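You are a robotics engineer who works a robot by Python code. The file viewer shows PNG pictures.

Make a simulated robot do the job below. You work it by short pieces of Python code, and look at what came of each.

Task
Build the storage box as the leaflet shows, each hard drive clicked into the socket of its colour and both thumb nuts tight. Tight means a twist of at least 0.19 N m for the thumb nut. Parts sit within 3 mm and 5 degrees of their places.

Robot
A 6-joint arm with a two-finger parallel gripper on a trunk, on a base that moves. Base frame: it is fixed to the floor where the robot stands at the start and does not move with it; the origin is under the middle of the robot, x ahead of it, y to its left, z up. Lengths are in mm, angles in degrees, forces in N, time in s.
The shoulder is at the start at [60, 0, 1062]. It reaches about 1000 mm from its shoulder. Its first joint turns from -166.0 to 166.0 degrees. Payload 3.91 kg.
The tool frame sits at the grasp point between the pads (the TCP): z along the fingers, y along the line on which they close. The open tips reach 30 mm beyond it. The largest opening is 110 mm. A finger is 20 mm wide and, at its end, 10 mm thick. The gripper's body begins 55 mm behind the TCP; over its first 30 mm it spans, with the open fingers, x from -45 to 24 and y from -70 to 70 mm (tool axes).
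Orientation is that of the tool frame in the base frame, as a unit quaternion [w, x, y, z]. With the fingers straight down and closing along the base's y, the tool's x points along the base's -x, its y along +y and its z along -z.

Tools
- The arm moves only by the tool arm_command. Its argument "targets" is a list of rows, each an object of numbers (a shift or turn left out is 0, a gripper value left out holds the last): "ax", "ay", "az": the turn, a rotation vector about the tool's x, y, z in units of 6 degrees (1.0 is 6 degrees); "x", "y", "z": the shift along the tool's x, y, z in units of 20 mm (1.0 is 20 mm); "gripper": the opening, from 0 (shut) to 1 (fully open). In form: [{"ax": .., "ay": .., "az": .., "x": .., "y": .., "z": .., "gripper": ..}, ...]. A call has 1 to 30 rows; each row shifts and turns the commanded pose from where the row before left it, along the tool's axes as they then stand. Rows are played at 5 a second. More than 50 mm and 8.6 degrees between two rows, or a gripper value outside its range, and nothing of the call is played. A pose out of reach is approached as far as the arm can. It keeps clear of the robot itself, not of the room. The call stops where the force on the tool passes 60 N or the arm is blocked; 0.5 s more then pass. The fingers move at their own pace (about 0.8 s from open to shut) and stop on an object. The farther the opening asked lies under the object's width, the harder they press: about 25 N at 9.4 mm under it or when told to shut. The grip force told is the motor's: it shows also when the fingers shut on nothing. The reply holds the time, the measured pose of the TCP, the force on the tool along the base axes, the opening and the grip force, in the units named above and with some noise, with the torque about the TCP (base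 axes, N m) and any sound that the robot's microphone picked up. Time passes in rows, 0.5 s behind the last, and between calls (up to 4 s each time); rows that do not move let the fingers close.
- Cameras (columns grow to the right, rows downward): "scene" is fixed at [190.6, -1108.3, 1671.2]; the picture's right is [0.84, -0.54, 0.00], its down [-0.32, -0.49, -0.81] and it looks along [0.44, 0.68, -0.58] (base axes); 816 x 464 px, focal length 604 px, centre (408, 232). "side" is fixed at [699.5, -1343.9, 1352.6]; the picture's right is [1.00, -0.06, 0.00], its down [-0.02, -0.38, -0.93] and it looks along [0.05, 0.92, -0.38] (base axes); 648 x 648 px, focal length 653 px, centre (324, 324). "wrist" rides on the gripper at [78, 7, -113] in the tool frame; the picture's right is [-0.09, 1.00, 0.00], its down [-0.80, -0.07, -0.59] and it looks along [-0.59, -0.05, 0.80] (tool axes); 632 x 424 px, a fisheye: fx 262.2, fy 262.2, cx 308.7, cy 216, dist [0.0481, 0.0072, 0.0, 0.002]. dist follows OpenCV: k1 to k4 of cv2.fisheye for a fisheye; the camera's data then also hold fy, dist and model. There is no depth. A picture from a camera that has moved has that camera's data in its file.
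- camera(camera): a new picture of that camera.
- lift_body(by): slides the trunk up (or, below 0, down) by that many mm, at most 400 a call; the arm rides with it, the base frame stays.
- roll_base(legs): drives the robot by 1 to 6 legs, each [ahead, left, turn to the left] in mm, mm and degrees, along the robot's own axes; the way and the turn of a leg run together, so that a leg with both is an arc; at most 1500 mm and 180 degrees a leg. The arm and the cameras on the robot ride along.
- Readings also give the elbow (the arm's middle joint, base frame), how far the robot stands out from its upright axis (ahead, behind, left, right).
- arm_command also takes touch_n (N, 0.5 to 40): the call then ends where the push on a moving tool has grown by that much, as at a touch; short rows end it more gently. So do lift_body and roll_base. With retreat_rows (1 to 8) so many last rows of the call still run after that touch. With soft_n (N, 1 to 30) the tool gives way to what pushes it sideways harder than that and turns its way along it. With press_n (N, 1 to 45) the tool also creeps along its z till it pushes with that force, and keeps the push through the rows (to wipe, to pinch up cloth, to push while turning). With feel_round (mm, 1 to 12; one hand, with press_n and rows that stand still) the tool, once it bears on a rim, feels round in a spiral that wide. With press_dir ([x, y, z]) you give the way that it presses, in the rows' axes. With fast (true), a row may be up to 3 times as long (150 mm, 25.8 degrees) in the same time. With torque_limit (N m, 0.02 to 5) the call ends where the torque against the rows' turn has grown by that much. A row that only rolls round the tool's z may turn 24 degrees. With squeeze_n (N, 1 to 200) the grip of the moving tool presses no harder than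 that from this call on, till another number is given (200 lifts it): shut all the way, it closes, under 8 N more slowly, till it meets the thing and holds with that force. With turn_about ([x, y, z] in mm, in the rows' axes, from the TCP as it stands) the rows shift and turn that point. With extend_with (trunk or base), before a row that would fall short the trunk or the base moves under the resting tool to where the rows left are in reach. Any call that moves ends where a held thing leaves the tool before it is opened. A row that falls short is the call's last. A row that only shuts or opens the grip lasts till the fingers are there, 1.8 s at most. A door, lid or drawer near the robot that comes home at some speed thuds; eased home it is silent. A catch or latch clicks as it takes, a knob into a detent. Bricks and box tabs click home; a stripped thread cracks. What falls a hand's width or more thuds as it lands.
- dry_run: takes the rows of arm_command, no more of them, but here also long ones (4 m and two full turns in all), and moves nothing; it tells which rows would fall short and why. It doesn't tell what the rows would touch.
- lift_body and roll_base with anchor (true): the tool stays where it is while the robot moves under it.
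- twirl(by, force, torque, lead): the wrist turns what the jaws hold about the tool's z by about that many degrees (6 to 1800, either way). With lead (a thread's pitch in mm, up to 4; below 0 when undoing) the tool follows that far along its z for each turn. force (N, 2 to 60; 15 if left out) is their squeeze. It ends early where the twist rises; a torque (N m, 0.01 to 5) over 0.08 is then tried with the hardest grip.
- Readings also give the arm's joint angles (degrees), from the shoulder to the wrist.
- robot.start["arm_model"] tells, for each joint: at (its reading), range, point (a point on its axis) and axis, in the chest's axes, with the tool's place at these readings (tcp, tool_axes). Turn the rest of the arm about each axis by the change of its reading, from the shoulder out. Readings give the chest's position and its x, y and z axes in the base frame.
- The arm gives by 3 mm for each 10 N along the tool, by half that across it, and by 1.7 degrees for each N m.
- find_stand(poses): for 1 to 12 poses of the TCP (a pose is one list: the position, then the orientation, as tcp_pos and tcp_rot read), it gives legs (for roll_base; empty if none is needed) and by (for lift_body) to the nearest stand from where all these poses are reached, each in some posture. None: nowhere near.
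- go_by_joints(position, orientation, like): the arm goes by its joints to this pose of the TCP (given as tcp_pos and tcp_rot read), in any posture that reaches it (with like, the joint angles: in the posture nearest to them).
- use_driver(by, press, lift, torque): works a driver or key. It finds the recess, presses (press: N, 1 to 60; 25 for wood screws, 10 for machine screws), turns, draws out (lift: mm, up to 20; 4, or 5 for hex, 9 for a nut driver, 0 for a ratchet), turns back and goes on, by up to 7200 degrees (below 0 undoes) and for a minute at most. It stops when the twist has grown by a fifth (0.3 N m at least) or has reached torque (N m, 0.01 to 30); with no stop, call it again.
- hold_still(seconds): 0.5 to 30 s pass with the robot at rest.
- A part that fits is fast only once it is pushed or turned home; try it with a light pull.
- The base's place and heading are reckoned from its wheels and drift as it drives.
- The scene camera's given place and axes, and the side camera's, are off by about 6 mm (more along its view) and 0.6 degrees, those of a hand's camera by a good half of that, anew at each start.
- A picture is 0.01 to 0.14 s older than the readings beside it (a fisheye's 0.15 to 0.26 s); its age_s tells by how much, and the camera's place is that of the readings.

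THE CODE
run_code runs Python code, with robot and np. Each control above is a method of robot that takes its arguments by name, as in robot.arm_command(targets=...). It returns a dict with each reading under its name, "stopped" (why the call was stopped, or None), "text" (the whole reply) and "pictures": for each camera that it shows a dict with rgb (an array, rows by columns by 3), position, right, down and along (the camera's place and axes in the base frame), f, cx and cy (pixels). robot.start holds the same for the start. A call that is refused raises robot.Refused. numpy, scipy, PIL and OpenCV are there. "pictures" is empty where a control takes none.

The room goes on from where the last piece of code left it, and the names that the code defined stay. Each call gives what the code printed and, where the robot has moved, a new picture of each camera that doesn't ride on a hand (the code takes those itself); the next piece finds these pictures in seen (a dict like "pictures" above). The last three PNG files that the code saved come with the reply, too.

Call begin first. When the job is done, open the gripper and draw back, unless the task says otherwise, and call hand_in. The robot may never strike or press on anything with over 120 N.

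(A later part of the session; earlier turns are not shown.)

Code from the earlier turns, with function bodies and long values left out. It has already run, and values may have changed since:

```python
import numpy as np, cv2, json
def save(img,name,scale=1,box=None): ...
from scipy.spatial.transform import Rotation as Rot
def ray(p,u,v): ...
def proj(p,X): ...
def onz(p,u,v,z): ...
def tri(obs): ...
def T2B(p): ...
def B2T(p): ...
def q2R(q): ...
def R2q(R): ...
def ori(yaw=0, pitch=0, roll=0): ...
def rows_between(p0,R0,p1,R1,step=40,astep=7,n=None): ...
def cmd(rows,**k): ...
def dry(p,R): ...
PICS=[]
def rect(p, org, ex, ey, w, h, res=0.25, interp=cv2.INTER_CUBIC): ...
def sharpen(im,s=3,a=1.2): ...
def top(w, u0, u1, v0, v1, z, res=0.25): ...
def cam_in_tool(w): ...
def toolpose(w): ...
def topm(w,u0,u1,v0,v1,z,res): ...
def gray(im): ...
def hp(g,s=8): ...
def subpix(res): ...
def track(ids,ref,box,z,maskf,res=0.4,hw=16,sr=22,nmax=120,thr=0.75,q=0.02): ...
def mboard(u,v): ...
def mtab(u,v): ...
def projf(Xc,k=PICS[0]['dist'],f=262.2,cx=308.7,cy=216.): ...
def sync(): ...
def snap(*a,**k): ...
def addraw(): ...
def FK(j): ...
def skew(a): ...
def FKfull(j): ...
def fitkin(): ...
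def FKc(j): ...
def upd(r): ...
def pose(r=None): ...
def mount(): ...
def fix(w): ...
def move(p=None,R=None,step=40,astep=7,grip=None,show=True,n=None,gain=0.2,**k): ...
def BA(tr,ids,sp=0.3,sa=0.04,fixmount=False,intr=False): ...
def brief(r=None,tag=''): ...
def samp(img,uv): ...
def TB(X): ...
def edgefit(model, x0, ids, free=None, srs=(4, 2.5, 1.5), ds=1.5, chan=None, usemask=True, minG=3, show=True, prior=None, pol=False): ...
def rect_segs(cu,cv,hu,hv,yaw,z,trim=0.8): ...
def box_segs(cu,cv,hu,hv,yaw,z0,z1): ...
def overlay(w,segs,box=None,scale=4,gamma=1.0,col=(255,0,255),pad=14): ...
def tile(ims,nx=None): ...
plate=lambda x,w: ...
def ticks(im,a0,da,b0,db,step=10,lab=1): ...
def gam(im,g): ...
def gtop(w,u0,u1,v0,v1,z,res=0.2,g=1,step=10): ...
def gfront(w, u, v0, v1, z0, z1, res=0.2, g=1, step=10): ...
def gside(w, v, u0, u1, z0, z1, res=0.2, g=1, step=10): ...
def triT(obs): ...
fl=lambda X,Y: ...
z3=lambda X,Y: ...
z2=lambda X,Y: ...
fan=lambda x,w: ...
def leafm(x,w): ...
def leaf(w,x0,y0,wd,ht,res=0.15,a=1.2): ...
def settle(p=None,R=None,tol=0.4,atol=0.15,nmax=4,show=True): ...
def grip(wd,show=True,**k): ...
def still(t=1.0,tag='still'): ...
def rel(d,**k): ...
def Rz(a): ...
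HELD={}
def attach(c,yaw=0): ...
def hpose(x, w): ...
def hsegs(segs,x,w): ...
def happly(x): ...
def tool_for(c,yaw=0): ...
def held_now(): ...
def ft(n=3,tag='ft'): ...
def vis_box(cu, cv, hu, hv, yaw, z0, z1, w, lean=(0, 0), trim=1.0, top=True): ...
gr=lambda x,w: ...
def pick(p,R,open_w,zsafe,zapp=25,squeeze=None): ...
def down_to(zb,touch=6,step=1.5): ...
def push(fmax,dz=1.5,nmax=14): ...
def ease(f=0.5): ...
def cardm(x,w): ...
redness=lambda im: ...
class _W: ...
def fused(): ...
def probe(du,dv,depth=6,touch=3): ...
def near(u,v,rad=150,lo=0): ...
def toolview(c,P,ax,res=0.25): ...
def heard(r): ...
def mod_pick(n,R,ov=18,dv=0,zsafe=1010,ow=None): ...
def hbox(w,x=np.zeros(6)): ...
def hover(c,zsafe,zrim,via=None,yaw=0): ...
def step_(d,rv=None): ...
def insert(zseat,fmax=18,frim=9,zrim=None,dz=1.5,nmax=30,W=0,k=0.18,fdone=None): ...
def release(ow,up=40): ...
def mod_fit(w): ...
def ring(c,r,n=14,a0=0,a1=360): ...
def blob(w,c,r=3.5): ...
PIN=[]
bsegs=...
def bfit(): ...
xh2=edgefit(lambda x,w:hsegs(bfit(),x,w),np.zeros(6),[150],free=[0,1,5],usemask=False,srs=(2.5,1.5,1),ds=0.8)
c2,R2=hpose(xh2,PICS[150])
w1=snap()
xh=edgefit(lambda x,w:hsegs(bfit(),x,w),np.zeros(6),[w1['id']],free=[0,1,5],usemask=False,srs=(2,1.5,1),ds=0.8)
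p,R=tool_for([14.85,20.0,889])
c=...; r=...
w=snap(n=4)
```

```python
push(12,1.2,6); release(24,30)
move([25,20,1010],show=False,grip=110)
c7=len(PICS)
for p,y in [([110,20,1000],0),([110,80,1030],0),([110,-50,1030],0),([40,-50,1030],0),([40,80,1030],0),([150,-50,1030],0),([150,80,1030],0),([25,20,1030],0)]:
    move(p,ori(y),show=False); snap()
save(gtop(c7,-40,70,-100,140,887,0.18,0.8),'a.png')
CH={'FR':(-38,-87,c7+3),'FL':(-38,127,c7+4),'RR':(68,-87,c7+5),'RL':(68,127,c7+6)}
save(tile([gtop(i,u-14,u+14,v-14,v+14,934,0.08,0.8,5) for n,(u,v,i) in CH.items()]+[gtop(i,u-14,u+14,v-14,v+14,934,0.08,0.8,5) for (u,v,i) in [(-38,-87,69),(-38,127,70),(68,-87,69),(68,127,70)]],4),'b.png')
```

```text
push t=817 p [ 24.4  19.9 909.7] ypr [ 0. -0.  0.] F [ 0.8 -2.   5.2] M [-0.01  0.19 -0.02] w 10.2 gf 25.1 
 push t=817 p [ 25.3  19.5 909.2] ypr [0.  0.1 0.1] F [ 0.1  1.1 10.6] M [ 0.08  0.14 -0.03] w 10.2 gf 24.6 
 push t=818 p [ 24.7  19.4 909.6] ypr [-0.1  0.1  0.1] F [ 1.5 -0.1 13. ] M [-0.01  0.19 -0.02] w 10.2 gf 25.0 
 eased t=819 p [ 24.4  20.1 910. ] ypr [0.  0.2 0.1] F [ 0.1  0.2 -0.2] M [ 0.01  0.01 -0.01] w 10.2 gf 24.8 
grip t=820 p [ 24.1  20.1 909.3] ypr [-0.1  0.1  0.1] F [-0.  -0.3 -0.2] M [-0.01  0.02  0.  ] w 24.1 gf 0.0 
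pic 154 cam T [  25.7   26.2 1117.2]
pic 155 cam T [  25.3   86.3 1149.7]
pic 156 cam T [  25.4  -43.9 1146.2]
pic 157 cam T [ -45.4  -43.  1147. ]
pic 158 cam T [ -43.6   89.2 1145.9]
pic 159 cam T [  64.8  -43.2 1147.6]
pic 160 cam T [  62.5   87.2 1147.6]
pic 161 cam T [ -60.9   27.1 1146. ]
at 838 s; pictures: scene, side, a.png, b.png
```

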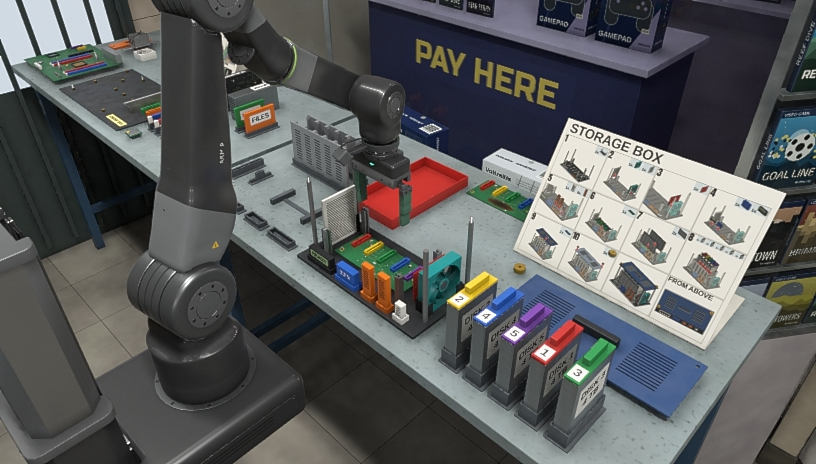

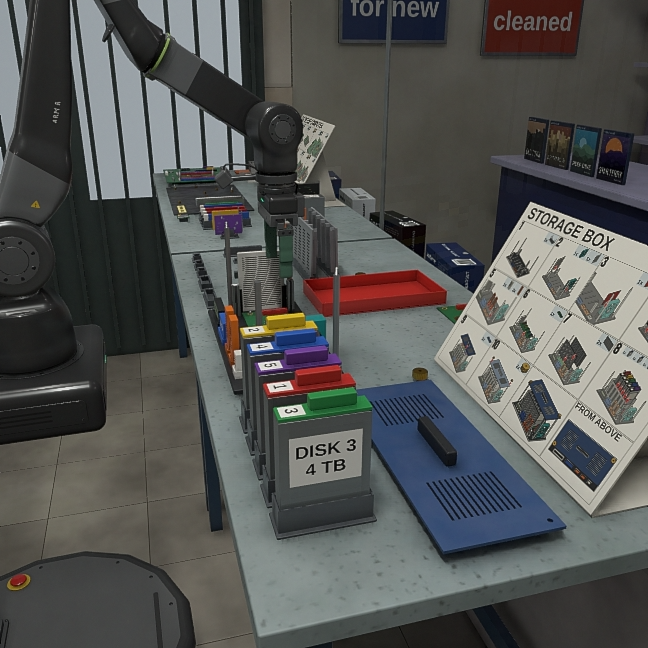

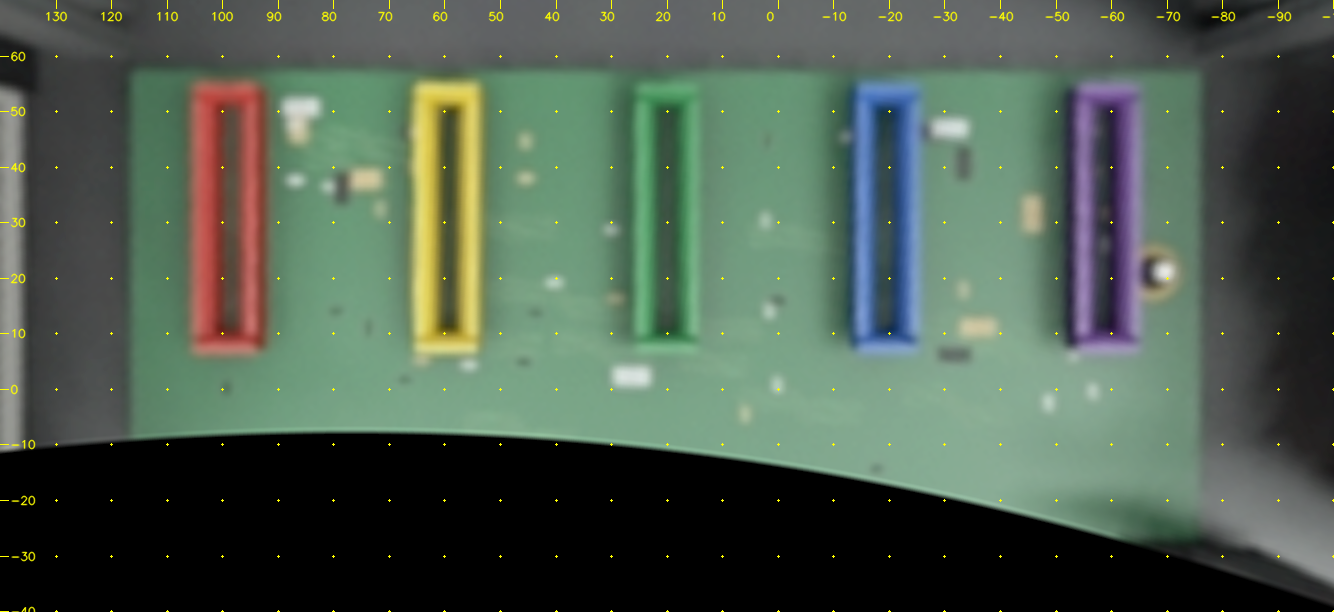

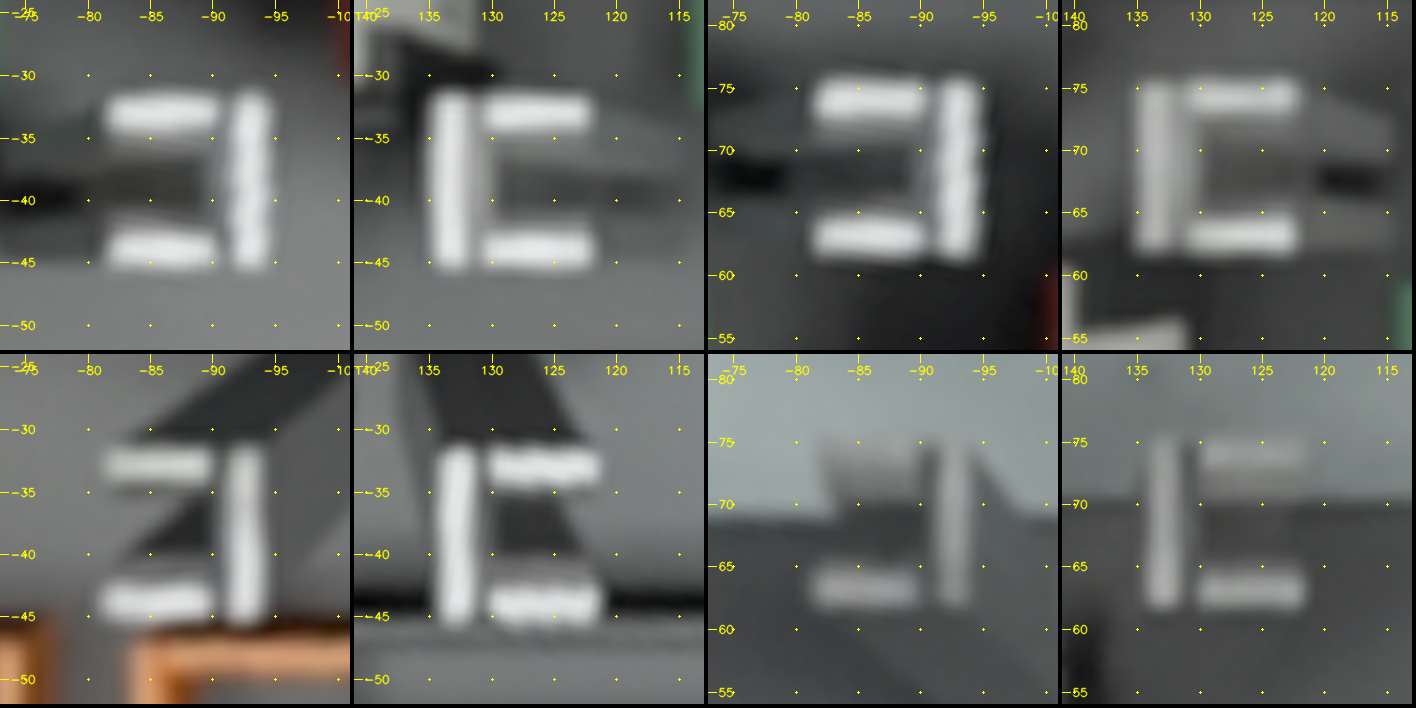

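```python
move([25,20,1120],ori(0),show=False); move([150,380,1120],ori(0),show=False)
c8=len(PICS)
for p,y,pt in [([250,390,1065],0,0),([170,390,1065],0,0),([60,400,1040],0,10),([190,330,1065],90,0),([190,400,1065],90,0),([190,400,1080],0,0),([190,440,1065],-90,0)]:
    r=move(p,ori(y,pt),show=False)
    if r['stopped']: break
    snap()
save(gtop(c8,130,250,270,530,1000,0.19,0.8),'a.png')
save(gam(PICS[c8+3]['rgb'],0.7)[::-1,::-1],'b.png',4,(150,170,490,424))
save(gfront(c8+2,160,270,530,850,1020,0.19,0.8),'c.png')
```

```text
pic 162 cam T [ 165.3  399.  1180.5]
pic 163 cam T [  84.7  397.3 1182.3]
pic 164 cam T [ -44.   407.8 1142.7]
pic 165 cam T [ 182.   245.4 1180.7]
pic 166 cam T [ 184.   314.8 1181.8]
pic 167 cam T [ 105.2  407.1 1195.7]
pic 168 cam T [ 197.5  524.1 1183.2]
at 859 s; pictures: scene, side, a.png, b.png, c.png
```

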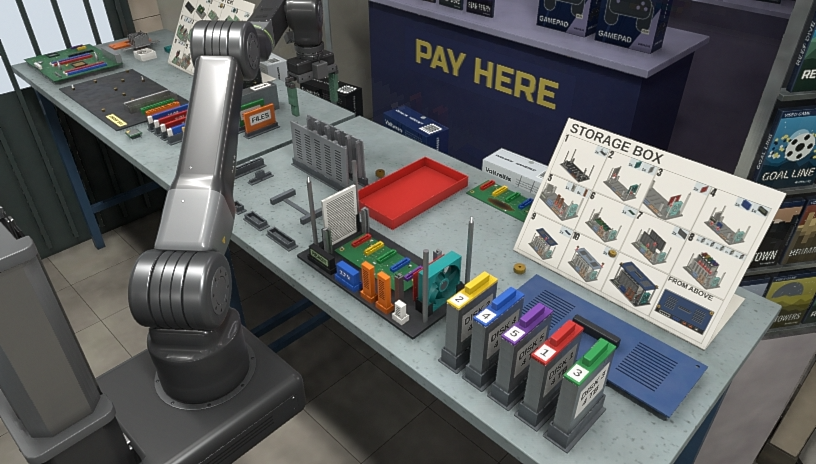

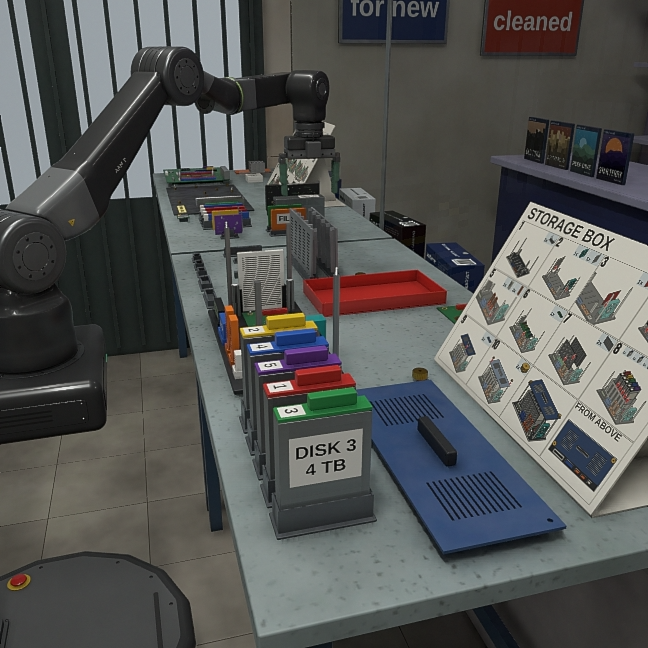

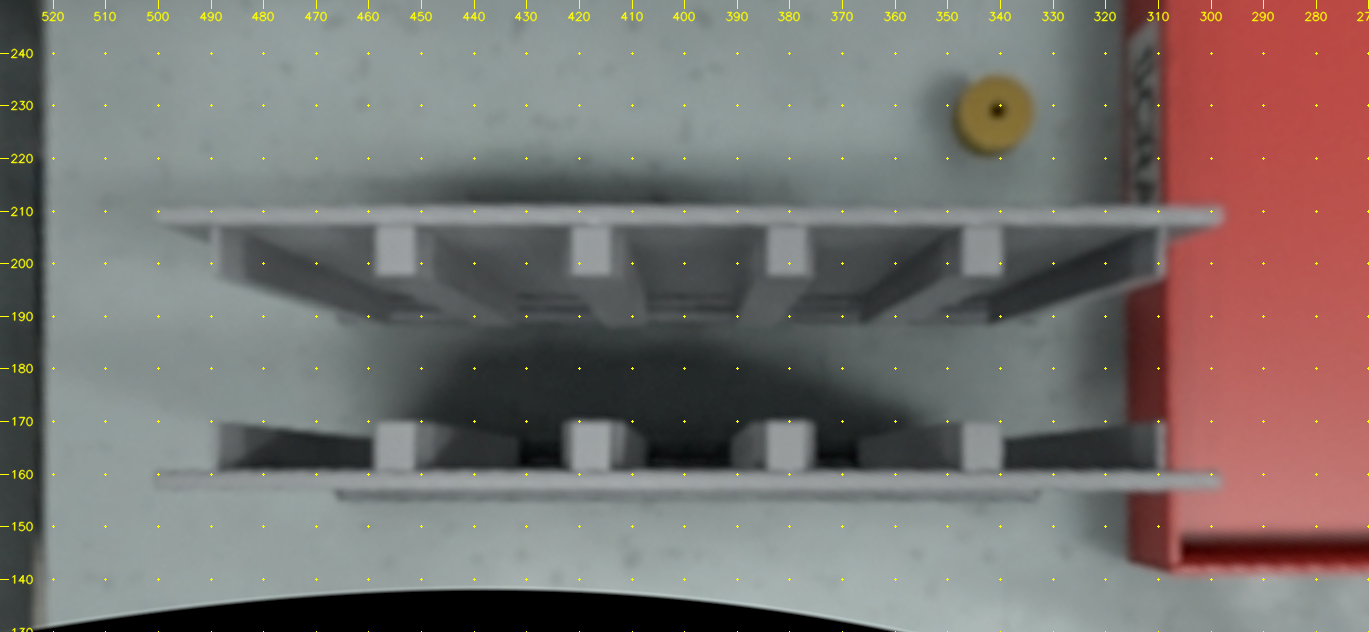

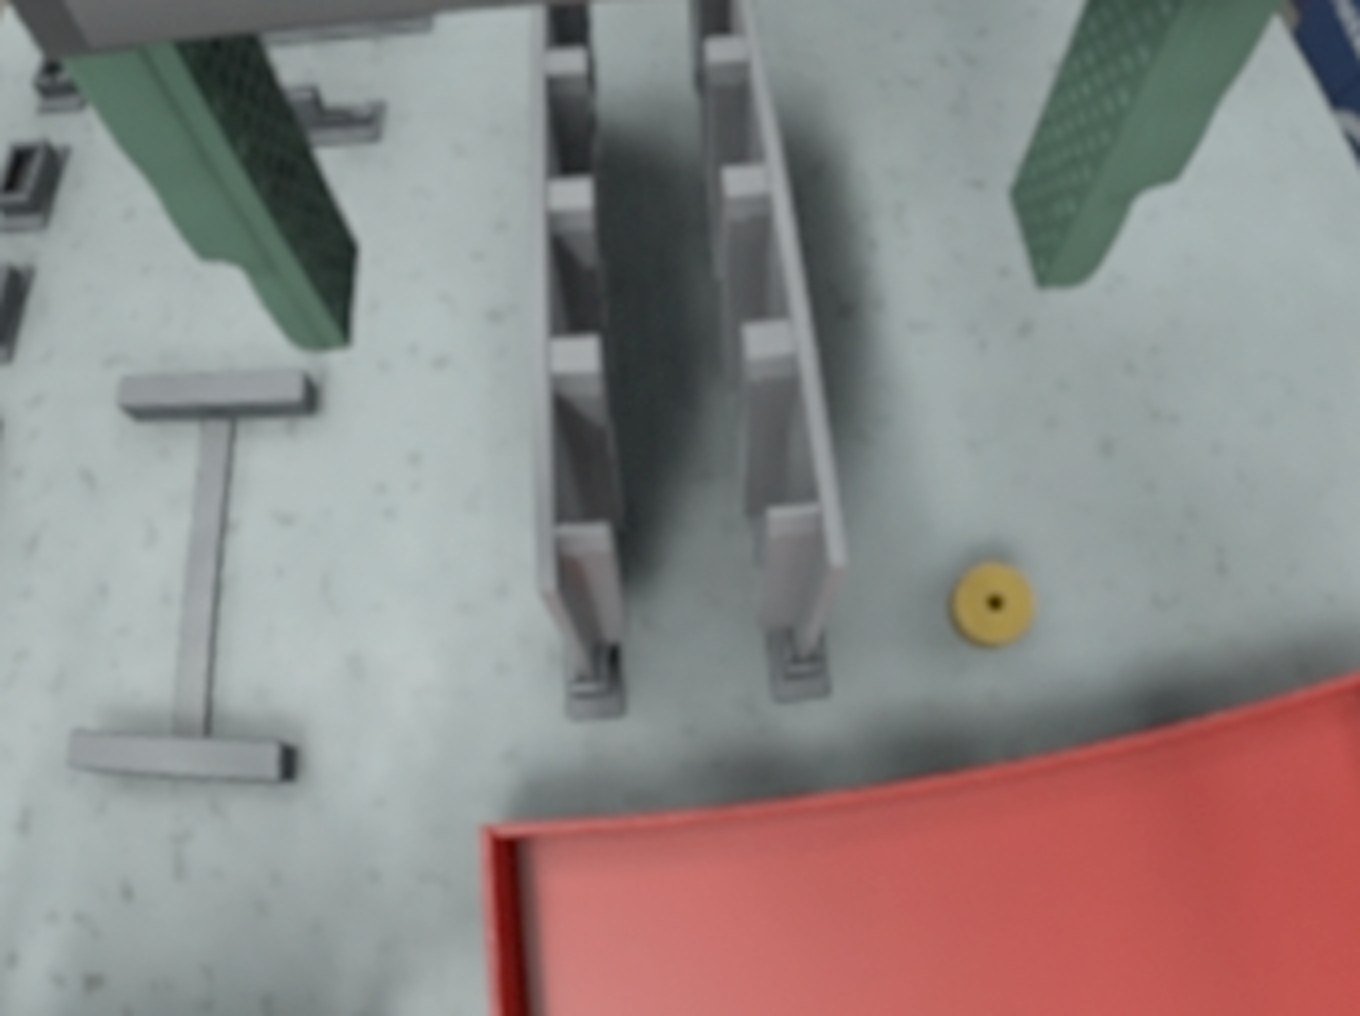

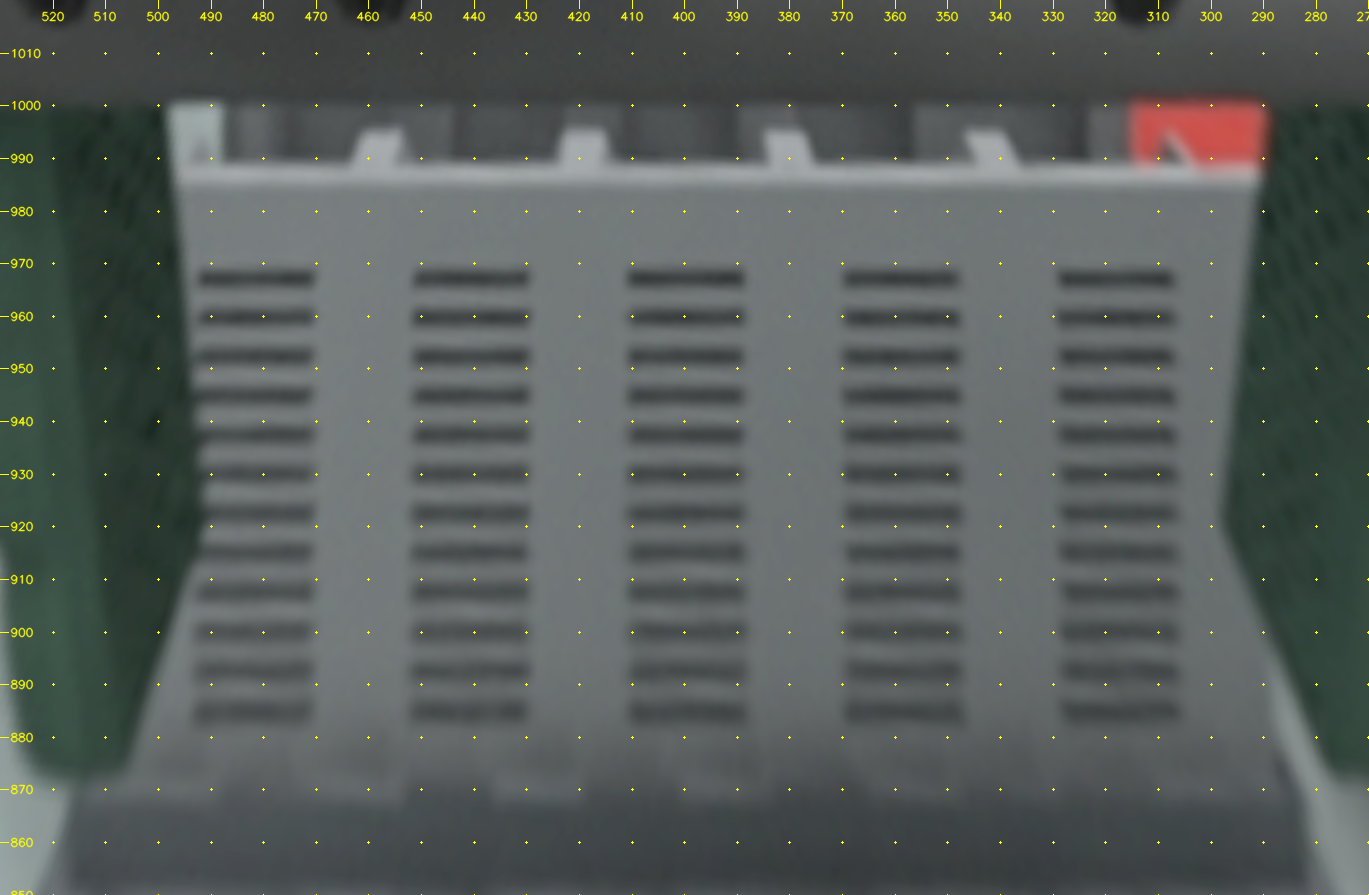

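```python
def wallm(x,w,side):
    cu,cv,ht,hl,yaw,zt=x[:6]; c,s_=np.cos(np.radians(yaw)),np.sin(np.radians(yaw)); f=lambda a,b,z=zt:np.array([cu+c*a-s_*b,cv+s_*a+c*b,z])
    sg=[(f(-side*ht,-hl+2),f(-side*ht,hl-2))]
    for b in (-80,-40,0,40,80): sg.append((f(side*ht,b-12),f(side*ht,b+12)))
    sg+=[(f(-ht+.3,-hl),f(ht-.3,-hl))]*6+[(f(-ht+.3,hl),f(ht-.3,hl))]*6
    for b in (-60,-20,20,60): sg.append((f(side*x[6],b-2.5),f(side*x[6],b+2.5)))
    return sg
wi=list(range(162,169))+[15,14,90]
WA=edgefit(lambda x,w:wallm(x,w,1),[158.4,399,1.6,109.5,0,986,11.5],wi,srs=(3,2,1.2),ds=1,minG=5)
WB=edgefit(lambda x,w:wallm(x,w,-1),[212.5,399,1.6,109.5,0,986,11.5],wi,srs=(3,2,1.2),ds=1,minG=5)
save(tile([overlay(PICS[i],wallm(WA,0,1)+wallm(WB,0,-1),scale=3) for i in (162,163)],1),'a.png')
save(tile([overlay(PICS[i],wallm(WA,0,1)+wallm(WB,0,-1),scale=3) for i in (165,166,168)],3),'b.png')
```

```text
fit [158.2  399.43   1.98 108.18  -0.07 988.24  11.9 ] n 3124 med 0.19
fit [212.08 399.41   1.88 108.38  -0.16 988.2   12.24] n 2056 med 0.24
at 859 s; pictures: a.png, b.png
```

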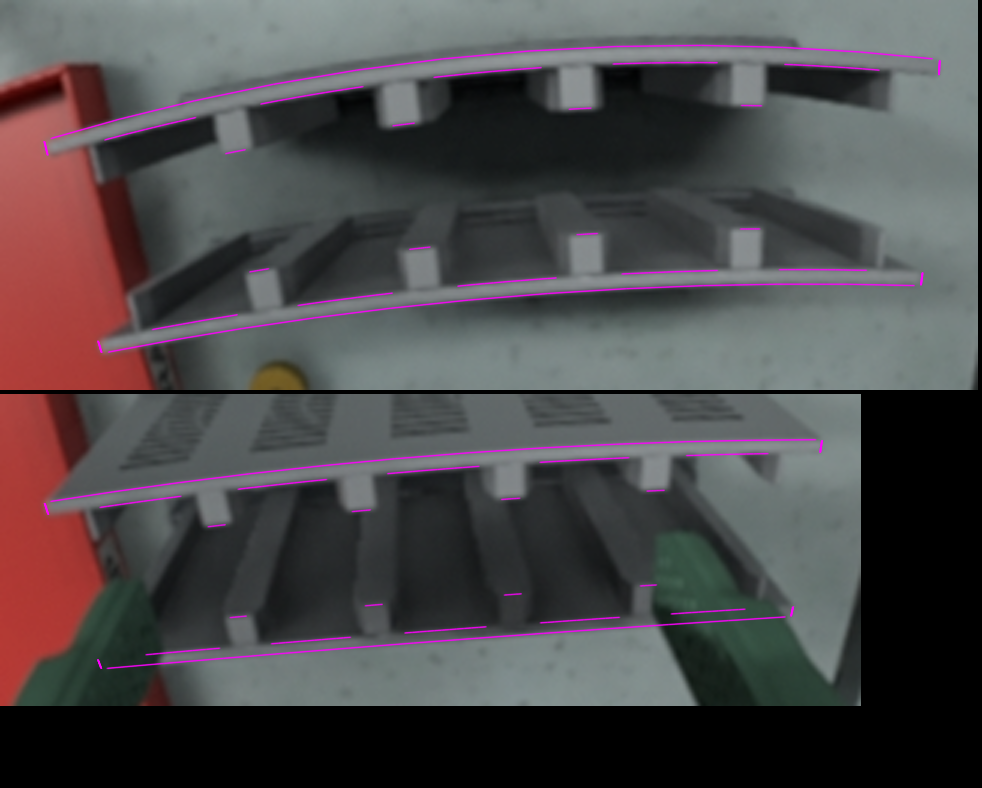

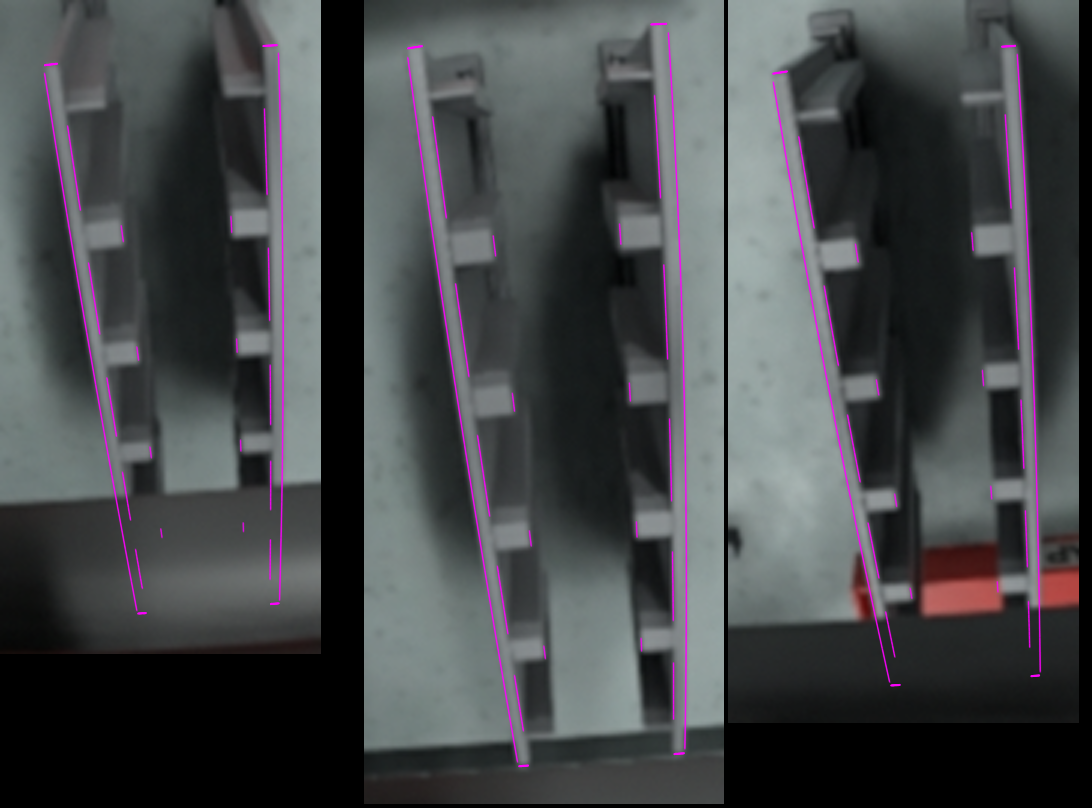

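```python
move([180,400,1090],ori(0),show=False)
ok=pick([158.2,399.4,994],ori(90),22,1060,zapp=28)
if ok:
    attach([158.2,399.4,863.5],0); HELD['dim']=(1.7,108.8,124.7); print(HELD['c'])
    r=rel([0,0,30],step=2.5,touch_n=12); still()
    if not r['stopped']:
        rel([0,0,20],step=10,show=False); w=snap(n=3)
        save(tile([overlay(q,hbox(q),(250,0,370,260),4,0.7) for q in PICS[-3:]]),'a.png')
```

```text
settled 1 t=871 p [158.5 399.2 994.4] ypr [90.2  0.  -0.1] F [-0.3 -0.3  0.5] M [ 0.03 -0.03  0.01] w 22.2 gf 0.1 
grip t=873 p [157.6 398.7 994.6] ypr [90.1  0.   0.6] F [-1.5 -0.2  0. ] M [-0.01  0.29 -0.08] w 3.6 gf 24.8 
still t=874 p [158. 399. 994.] ypr [90.1  0.   0.6] F [-2.3  0.4  0.3] M [-0.02  0.28 -0.08] w 3.6 gf 25.1 
pic 170 cam T [ 151.9  313.8 1111.2]
[ -0.4   -1.57 130.45]
 t=877 p [ 157.4  399.8 1023.9] ypr [90.3 -0.   0. ] F [-0.   0.4 -1.7] M [ 0.01 -0.   -0.05] w 3.6 gf 25.0 
still t=878 p [ 157.7  400.1 1023.3] ypr [90.3 -0.   0. ] F [ 0.1 -0.4 -1.6] M [-0.02  0.01  0.  ] w 3.6 gf 24.9 
pic 171 cam T [ 150.3  314.5 1161.9]
at 879 s; pictures: scene, side, a.png
```

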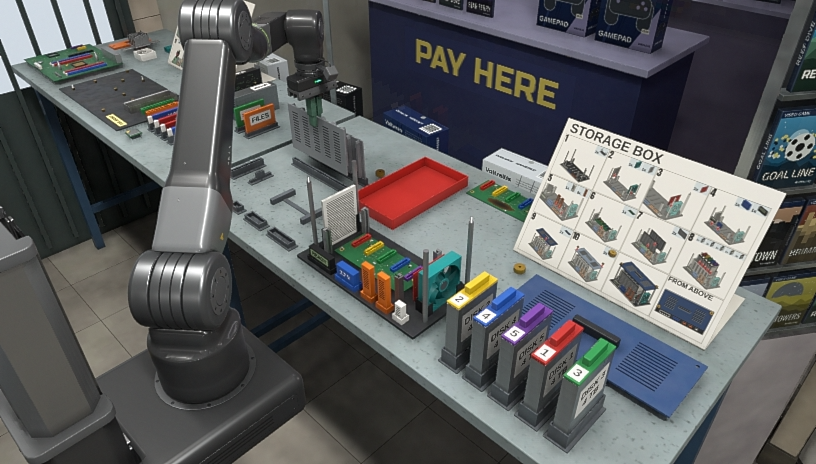

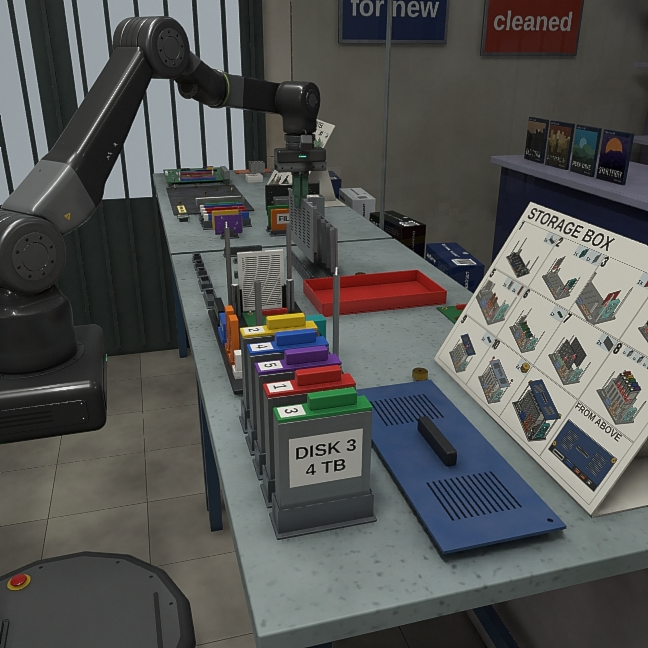

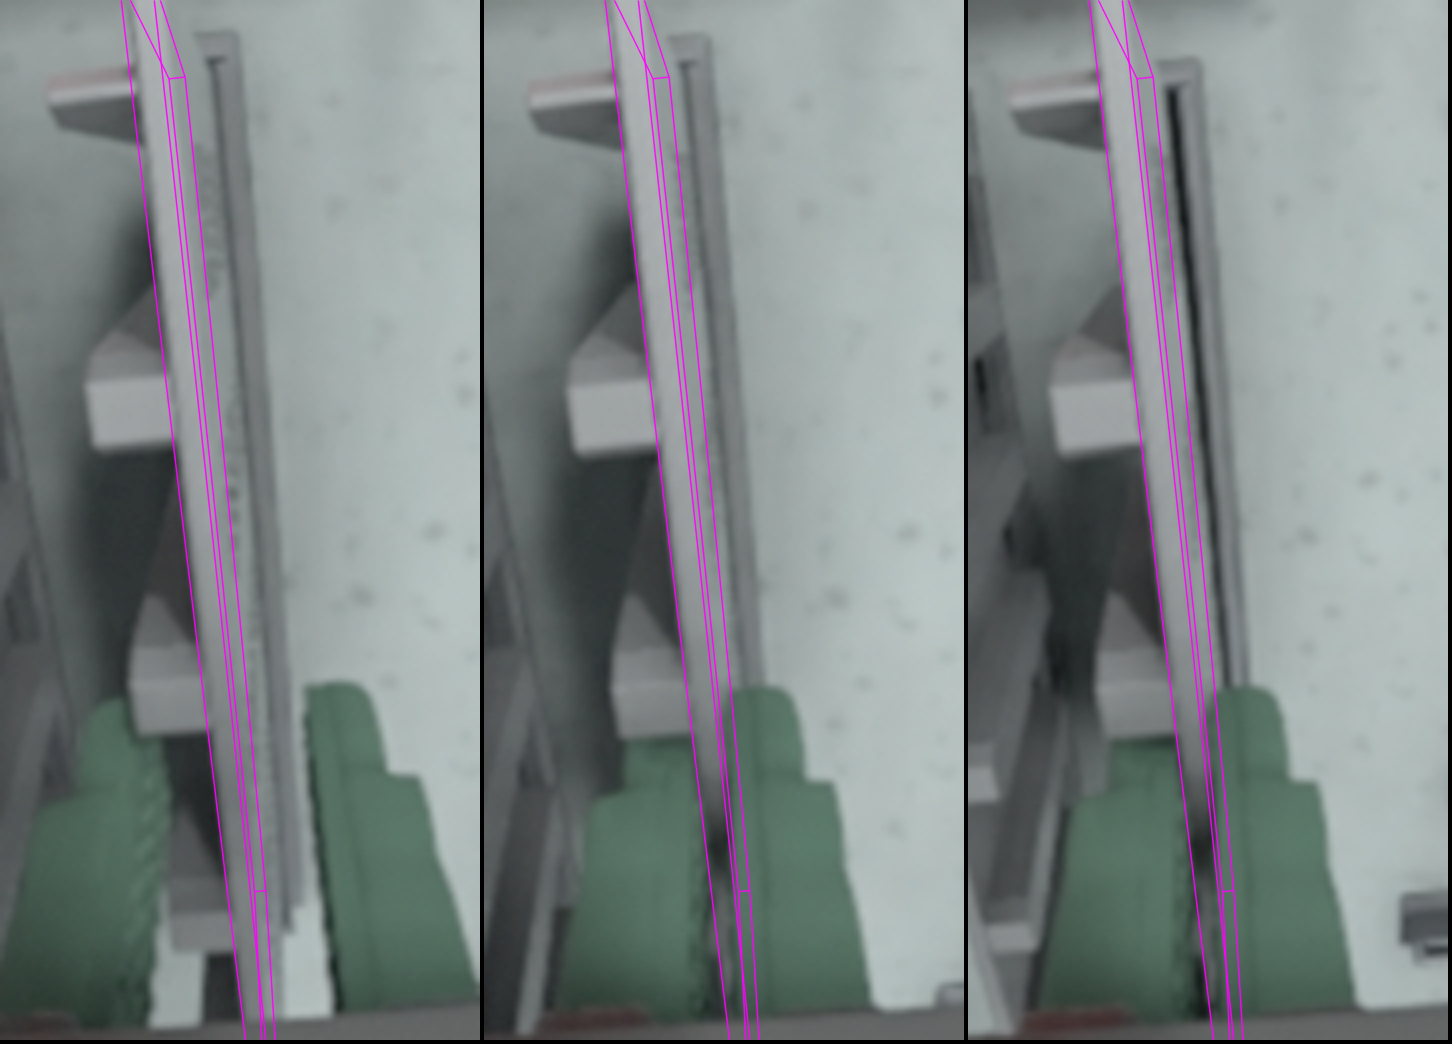

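```python
def align_to_pads(yaw_sign):
    # part's u axis lies along the closing direction; keep its in-plane turn
    R=HELD['R']; a=R[:,0]; t=np.array([0,np.sign(a[1]),0.]); rv=np.cross(a,t); Q=Rot.from_rotvec(rv).as_matrix()
    HELD['R']=Q@R; HELD['c'][1]=0.0
align_to_pads(1); HELD['dim']=(2.0,108.8,124.7)
move([100,399,1060],ori(90),step=20,show=False); w=snap(n=4)
save(tile([overlay(w,hbox(w),(265,0,345,130),9,1),overlay(w,[],(265,0,345,130),9,1)]),'a.png')
```

```text
pic 172 cam T [  91.4  314.  1176.5]
at 881 s; pictures: scene, side, a.png
```

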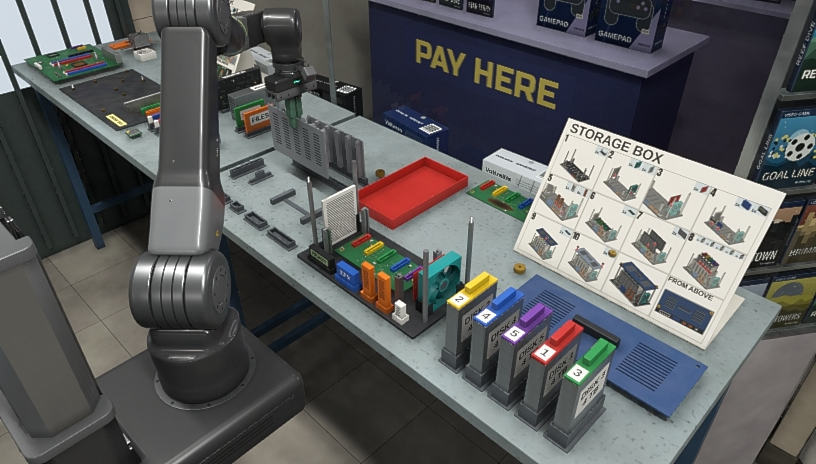

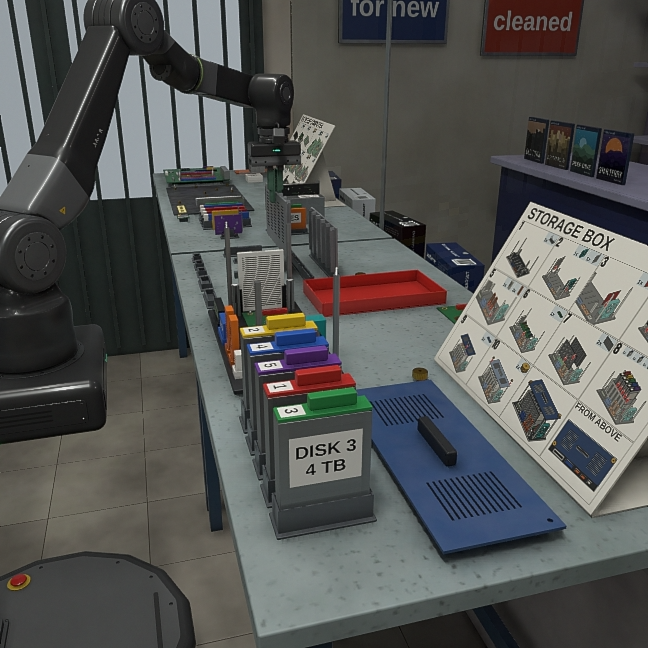

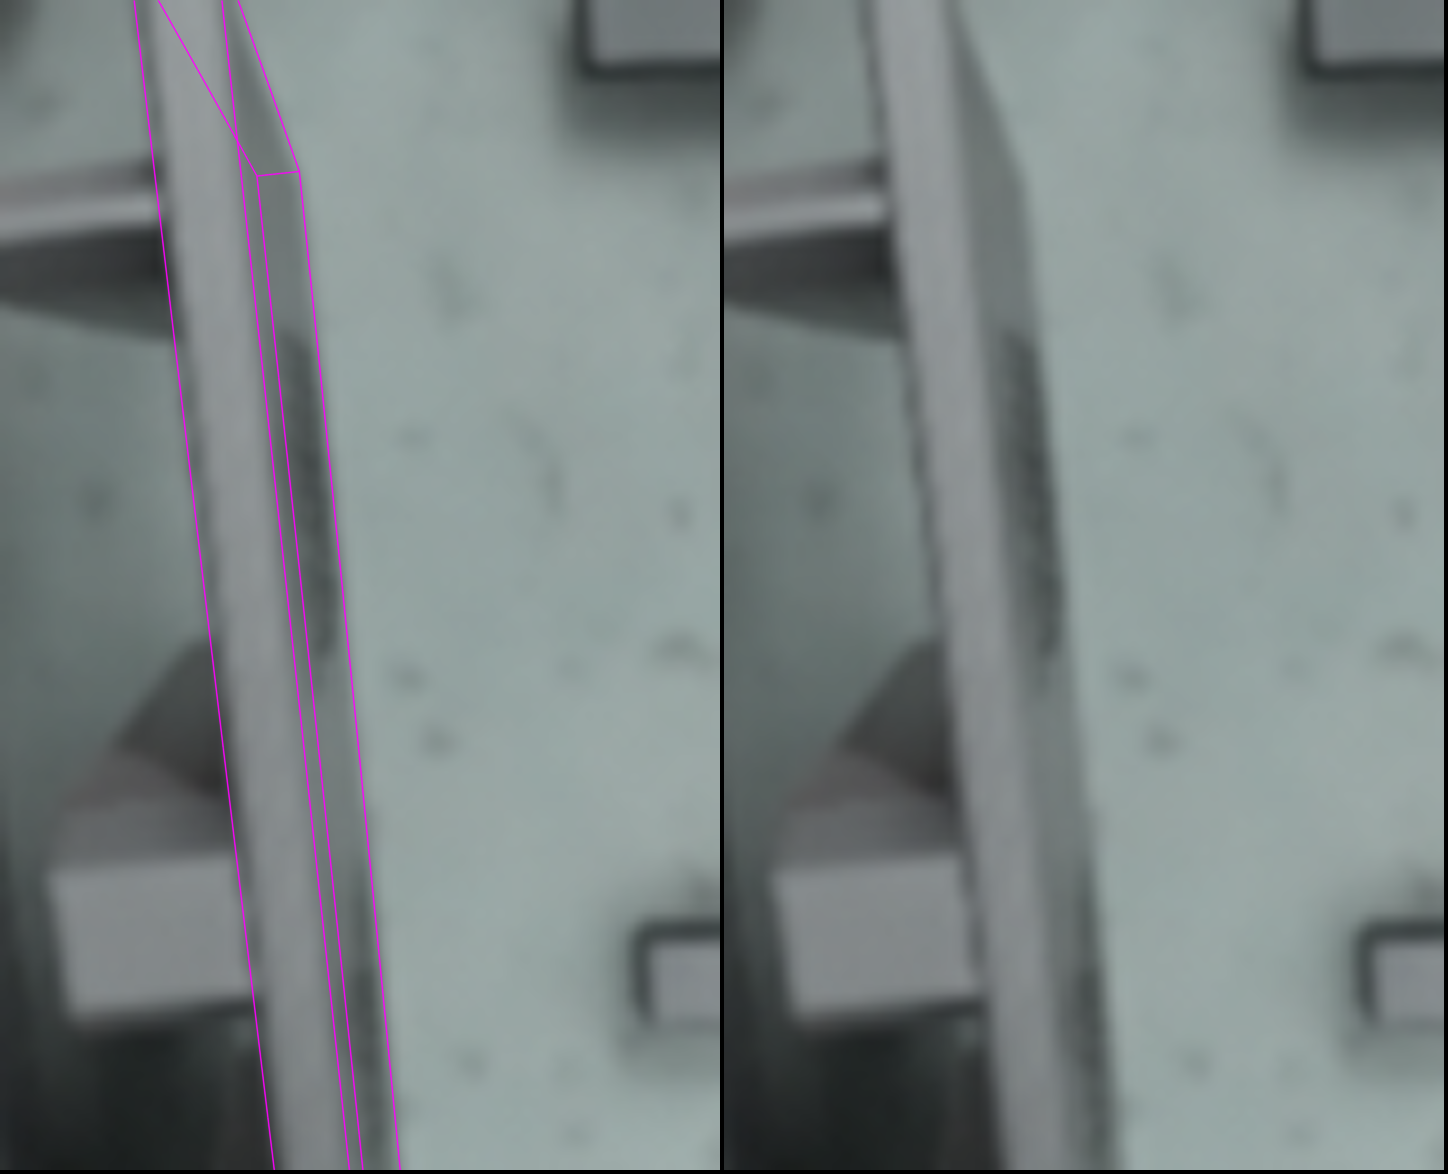

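```python
move([60,399,1200],ori(90),step=25,show=False)
p,R=tool_for([-38.4,20.1,1068]); move(p,R,step=25,show=False)
w=hover([-38.4,20.1],1150,935.5)
if w: save(tile([overlay(w,hbox(w)[:4],(275,0,345,60),10,0.8),gtop(w,-55,-22,-102,-69,935,0.055,0.8,5)]),'a.png')
```

```text
settled 2 t=894 p [ -38.5   19.8 1069. ] ypr [89.9  0.1  0. ] F [-0.4  0.1 -1.1] M [ 0.   -0.03 -0.02] w 3.6 gf 25.3 
pic 173 cam T [ -46.   -65.8 1186.8]
held (array([-38.25,  20.04, 939.3 ]), array([ 0.07, -0.07, -0.04]))
at 895 s; pictures: scene, side, a.png
```

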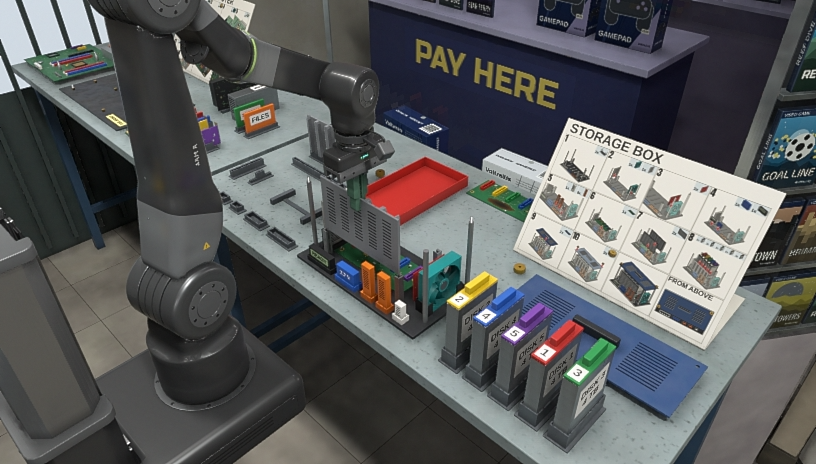

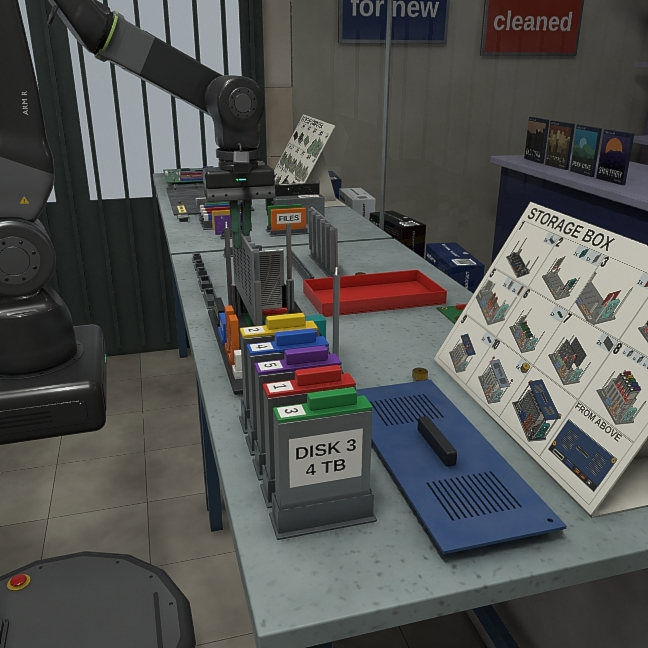

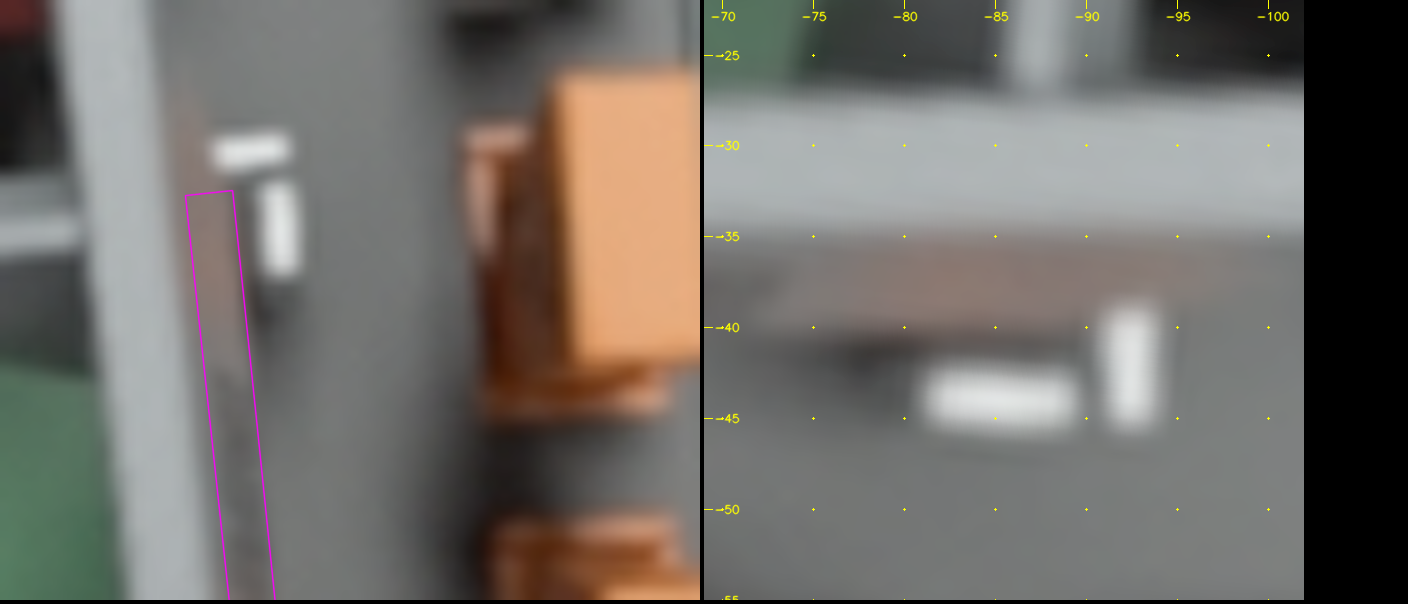

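```python
def feed(zto,W,dz=2,flim=6,k=0.2,nmax=60):
    lat=np.zeros(2)
    for i in range(nmax):
        r,F,M=step_(np.r_[lat,-dz]); F[2]+=W; c=fused()
        print(' %2d'%i,c.round(1),'F',F.round(1),'M',M.round(2),heard(r) or '',r['stopped'] or '')
        lat=np.clip(k*np.sign(F[:2])*np.maximum(abs(F[:2])-0.7,0),-0.7,0.7)
        if r['stopped'] or F[2]>flim: return False
        if c[2]<zto: return True
    return False
if feed(925,1.6):
    r=down_to(880,touch=6,step=2.5); ft(1)
    if not r['stopped']: print(insert(872,fmax=18,W=1.6,fdone=13))
```

```text
0 [-37.1  20.1 936.7] F [0.6 0.3 0.2] M [-0.01  0.01  0.02]  
  1 [-37.7  20.5 935.3] F [-0.1  0.4  0.1] M [-0.02 -0.01 -0.01]  
  2 [-37.5  20.5 932.7] F [ 0.1 -0.2  0.3] M [0.02 0.03 0.  ]  
  3 [-38.1  20.  930.7] F [-0.  -0.3  0.3] M [-0.   -0.01 -0.02]  
  4 [-37.1  20.6 928.6] F [-0.3  0.   0. ] M [-0.02  0.06 -0.02]  
  5 [-38.4  20.4 926.5] F [-0.3  0.4  0.3] M [ 0.02 -0.01 -0.01]  
  6 [-39.4  20.4 923.8] F [ 0.4 -0.2  0. ] M [-0.02  0.    0.  ]  
  down -> [-37.4  21.2 879.2]  []
ft F [-1.5 -0.1 -1.3] M [-0.06  0.12  0.01] held [-37.4  21.2 879.2] [ 0.09  0.16 -0.02]
  0 [-37.   21.  877.5] F [-0.4 -1.4  0.4] M [-0.09  0.07  0.04]  
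  1 [-37.4  20.4 876.5] F [ 0.1 -0.3  0.2] M [-0.02  0.02 -0.04]  
  2 [-37.9  20.5 874.5] F [-1.6 -0.   0.1] M [0.   0.1  0.02]  
  3 [-38.   20.1 873.9] F [-0.5 -0.   0.1] M [-0.01  0.03  0.02]  
  4 [-38.1  20.1 872. ] F [ 0.1 -0.   1.7] M [-0.23  0.04 -0.04]  
  5 [-38.5  20.6 871.7] F [-0.3 -1.9  5.4] M [-0.1   0.02 -0.08]  
  6 [-38.5  20.1 871.7] F [0.3 1.5 8.3] M [-0.06  0.04  0.  ]  
  7 [-37.2  20.4 872. ] F [-0.4  2.1 13.2] M [-0.1   0.03  0.01]  
seated
at 913 s; pictures: scene, side
```

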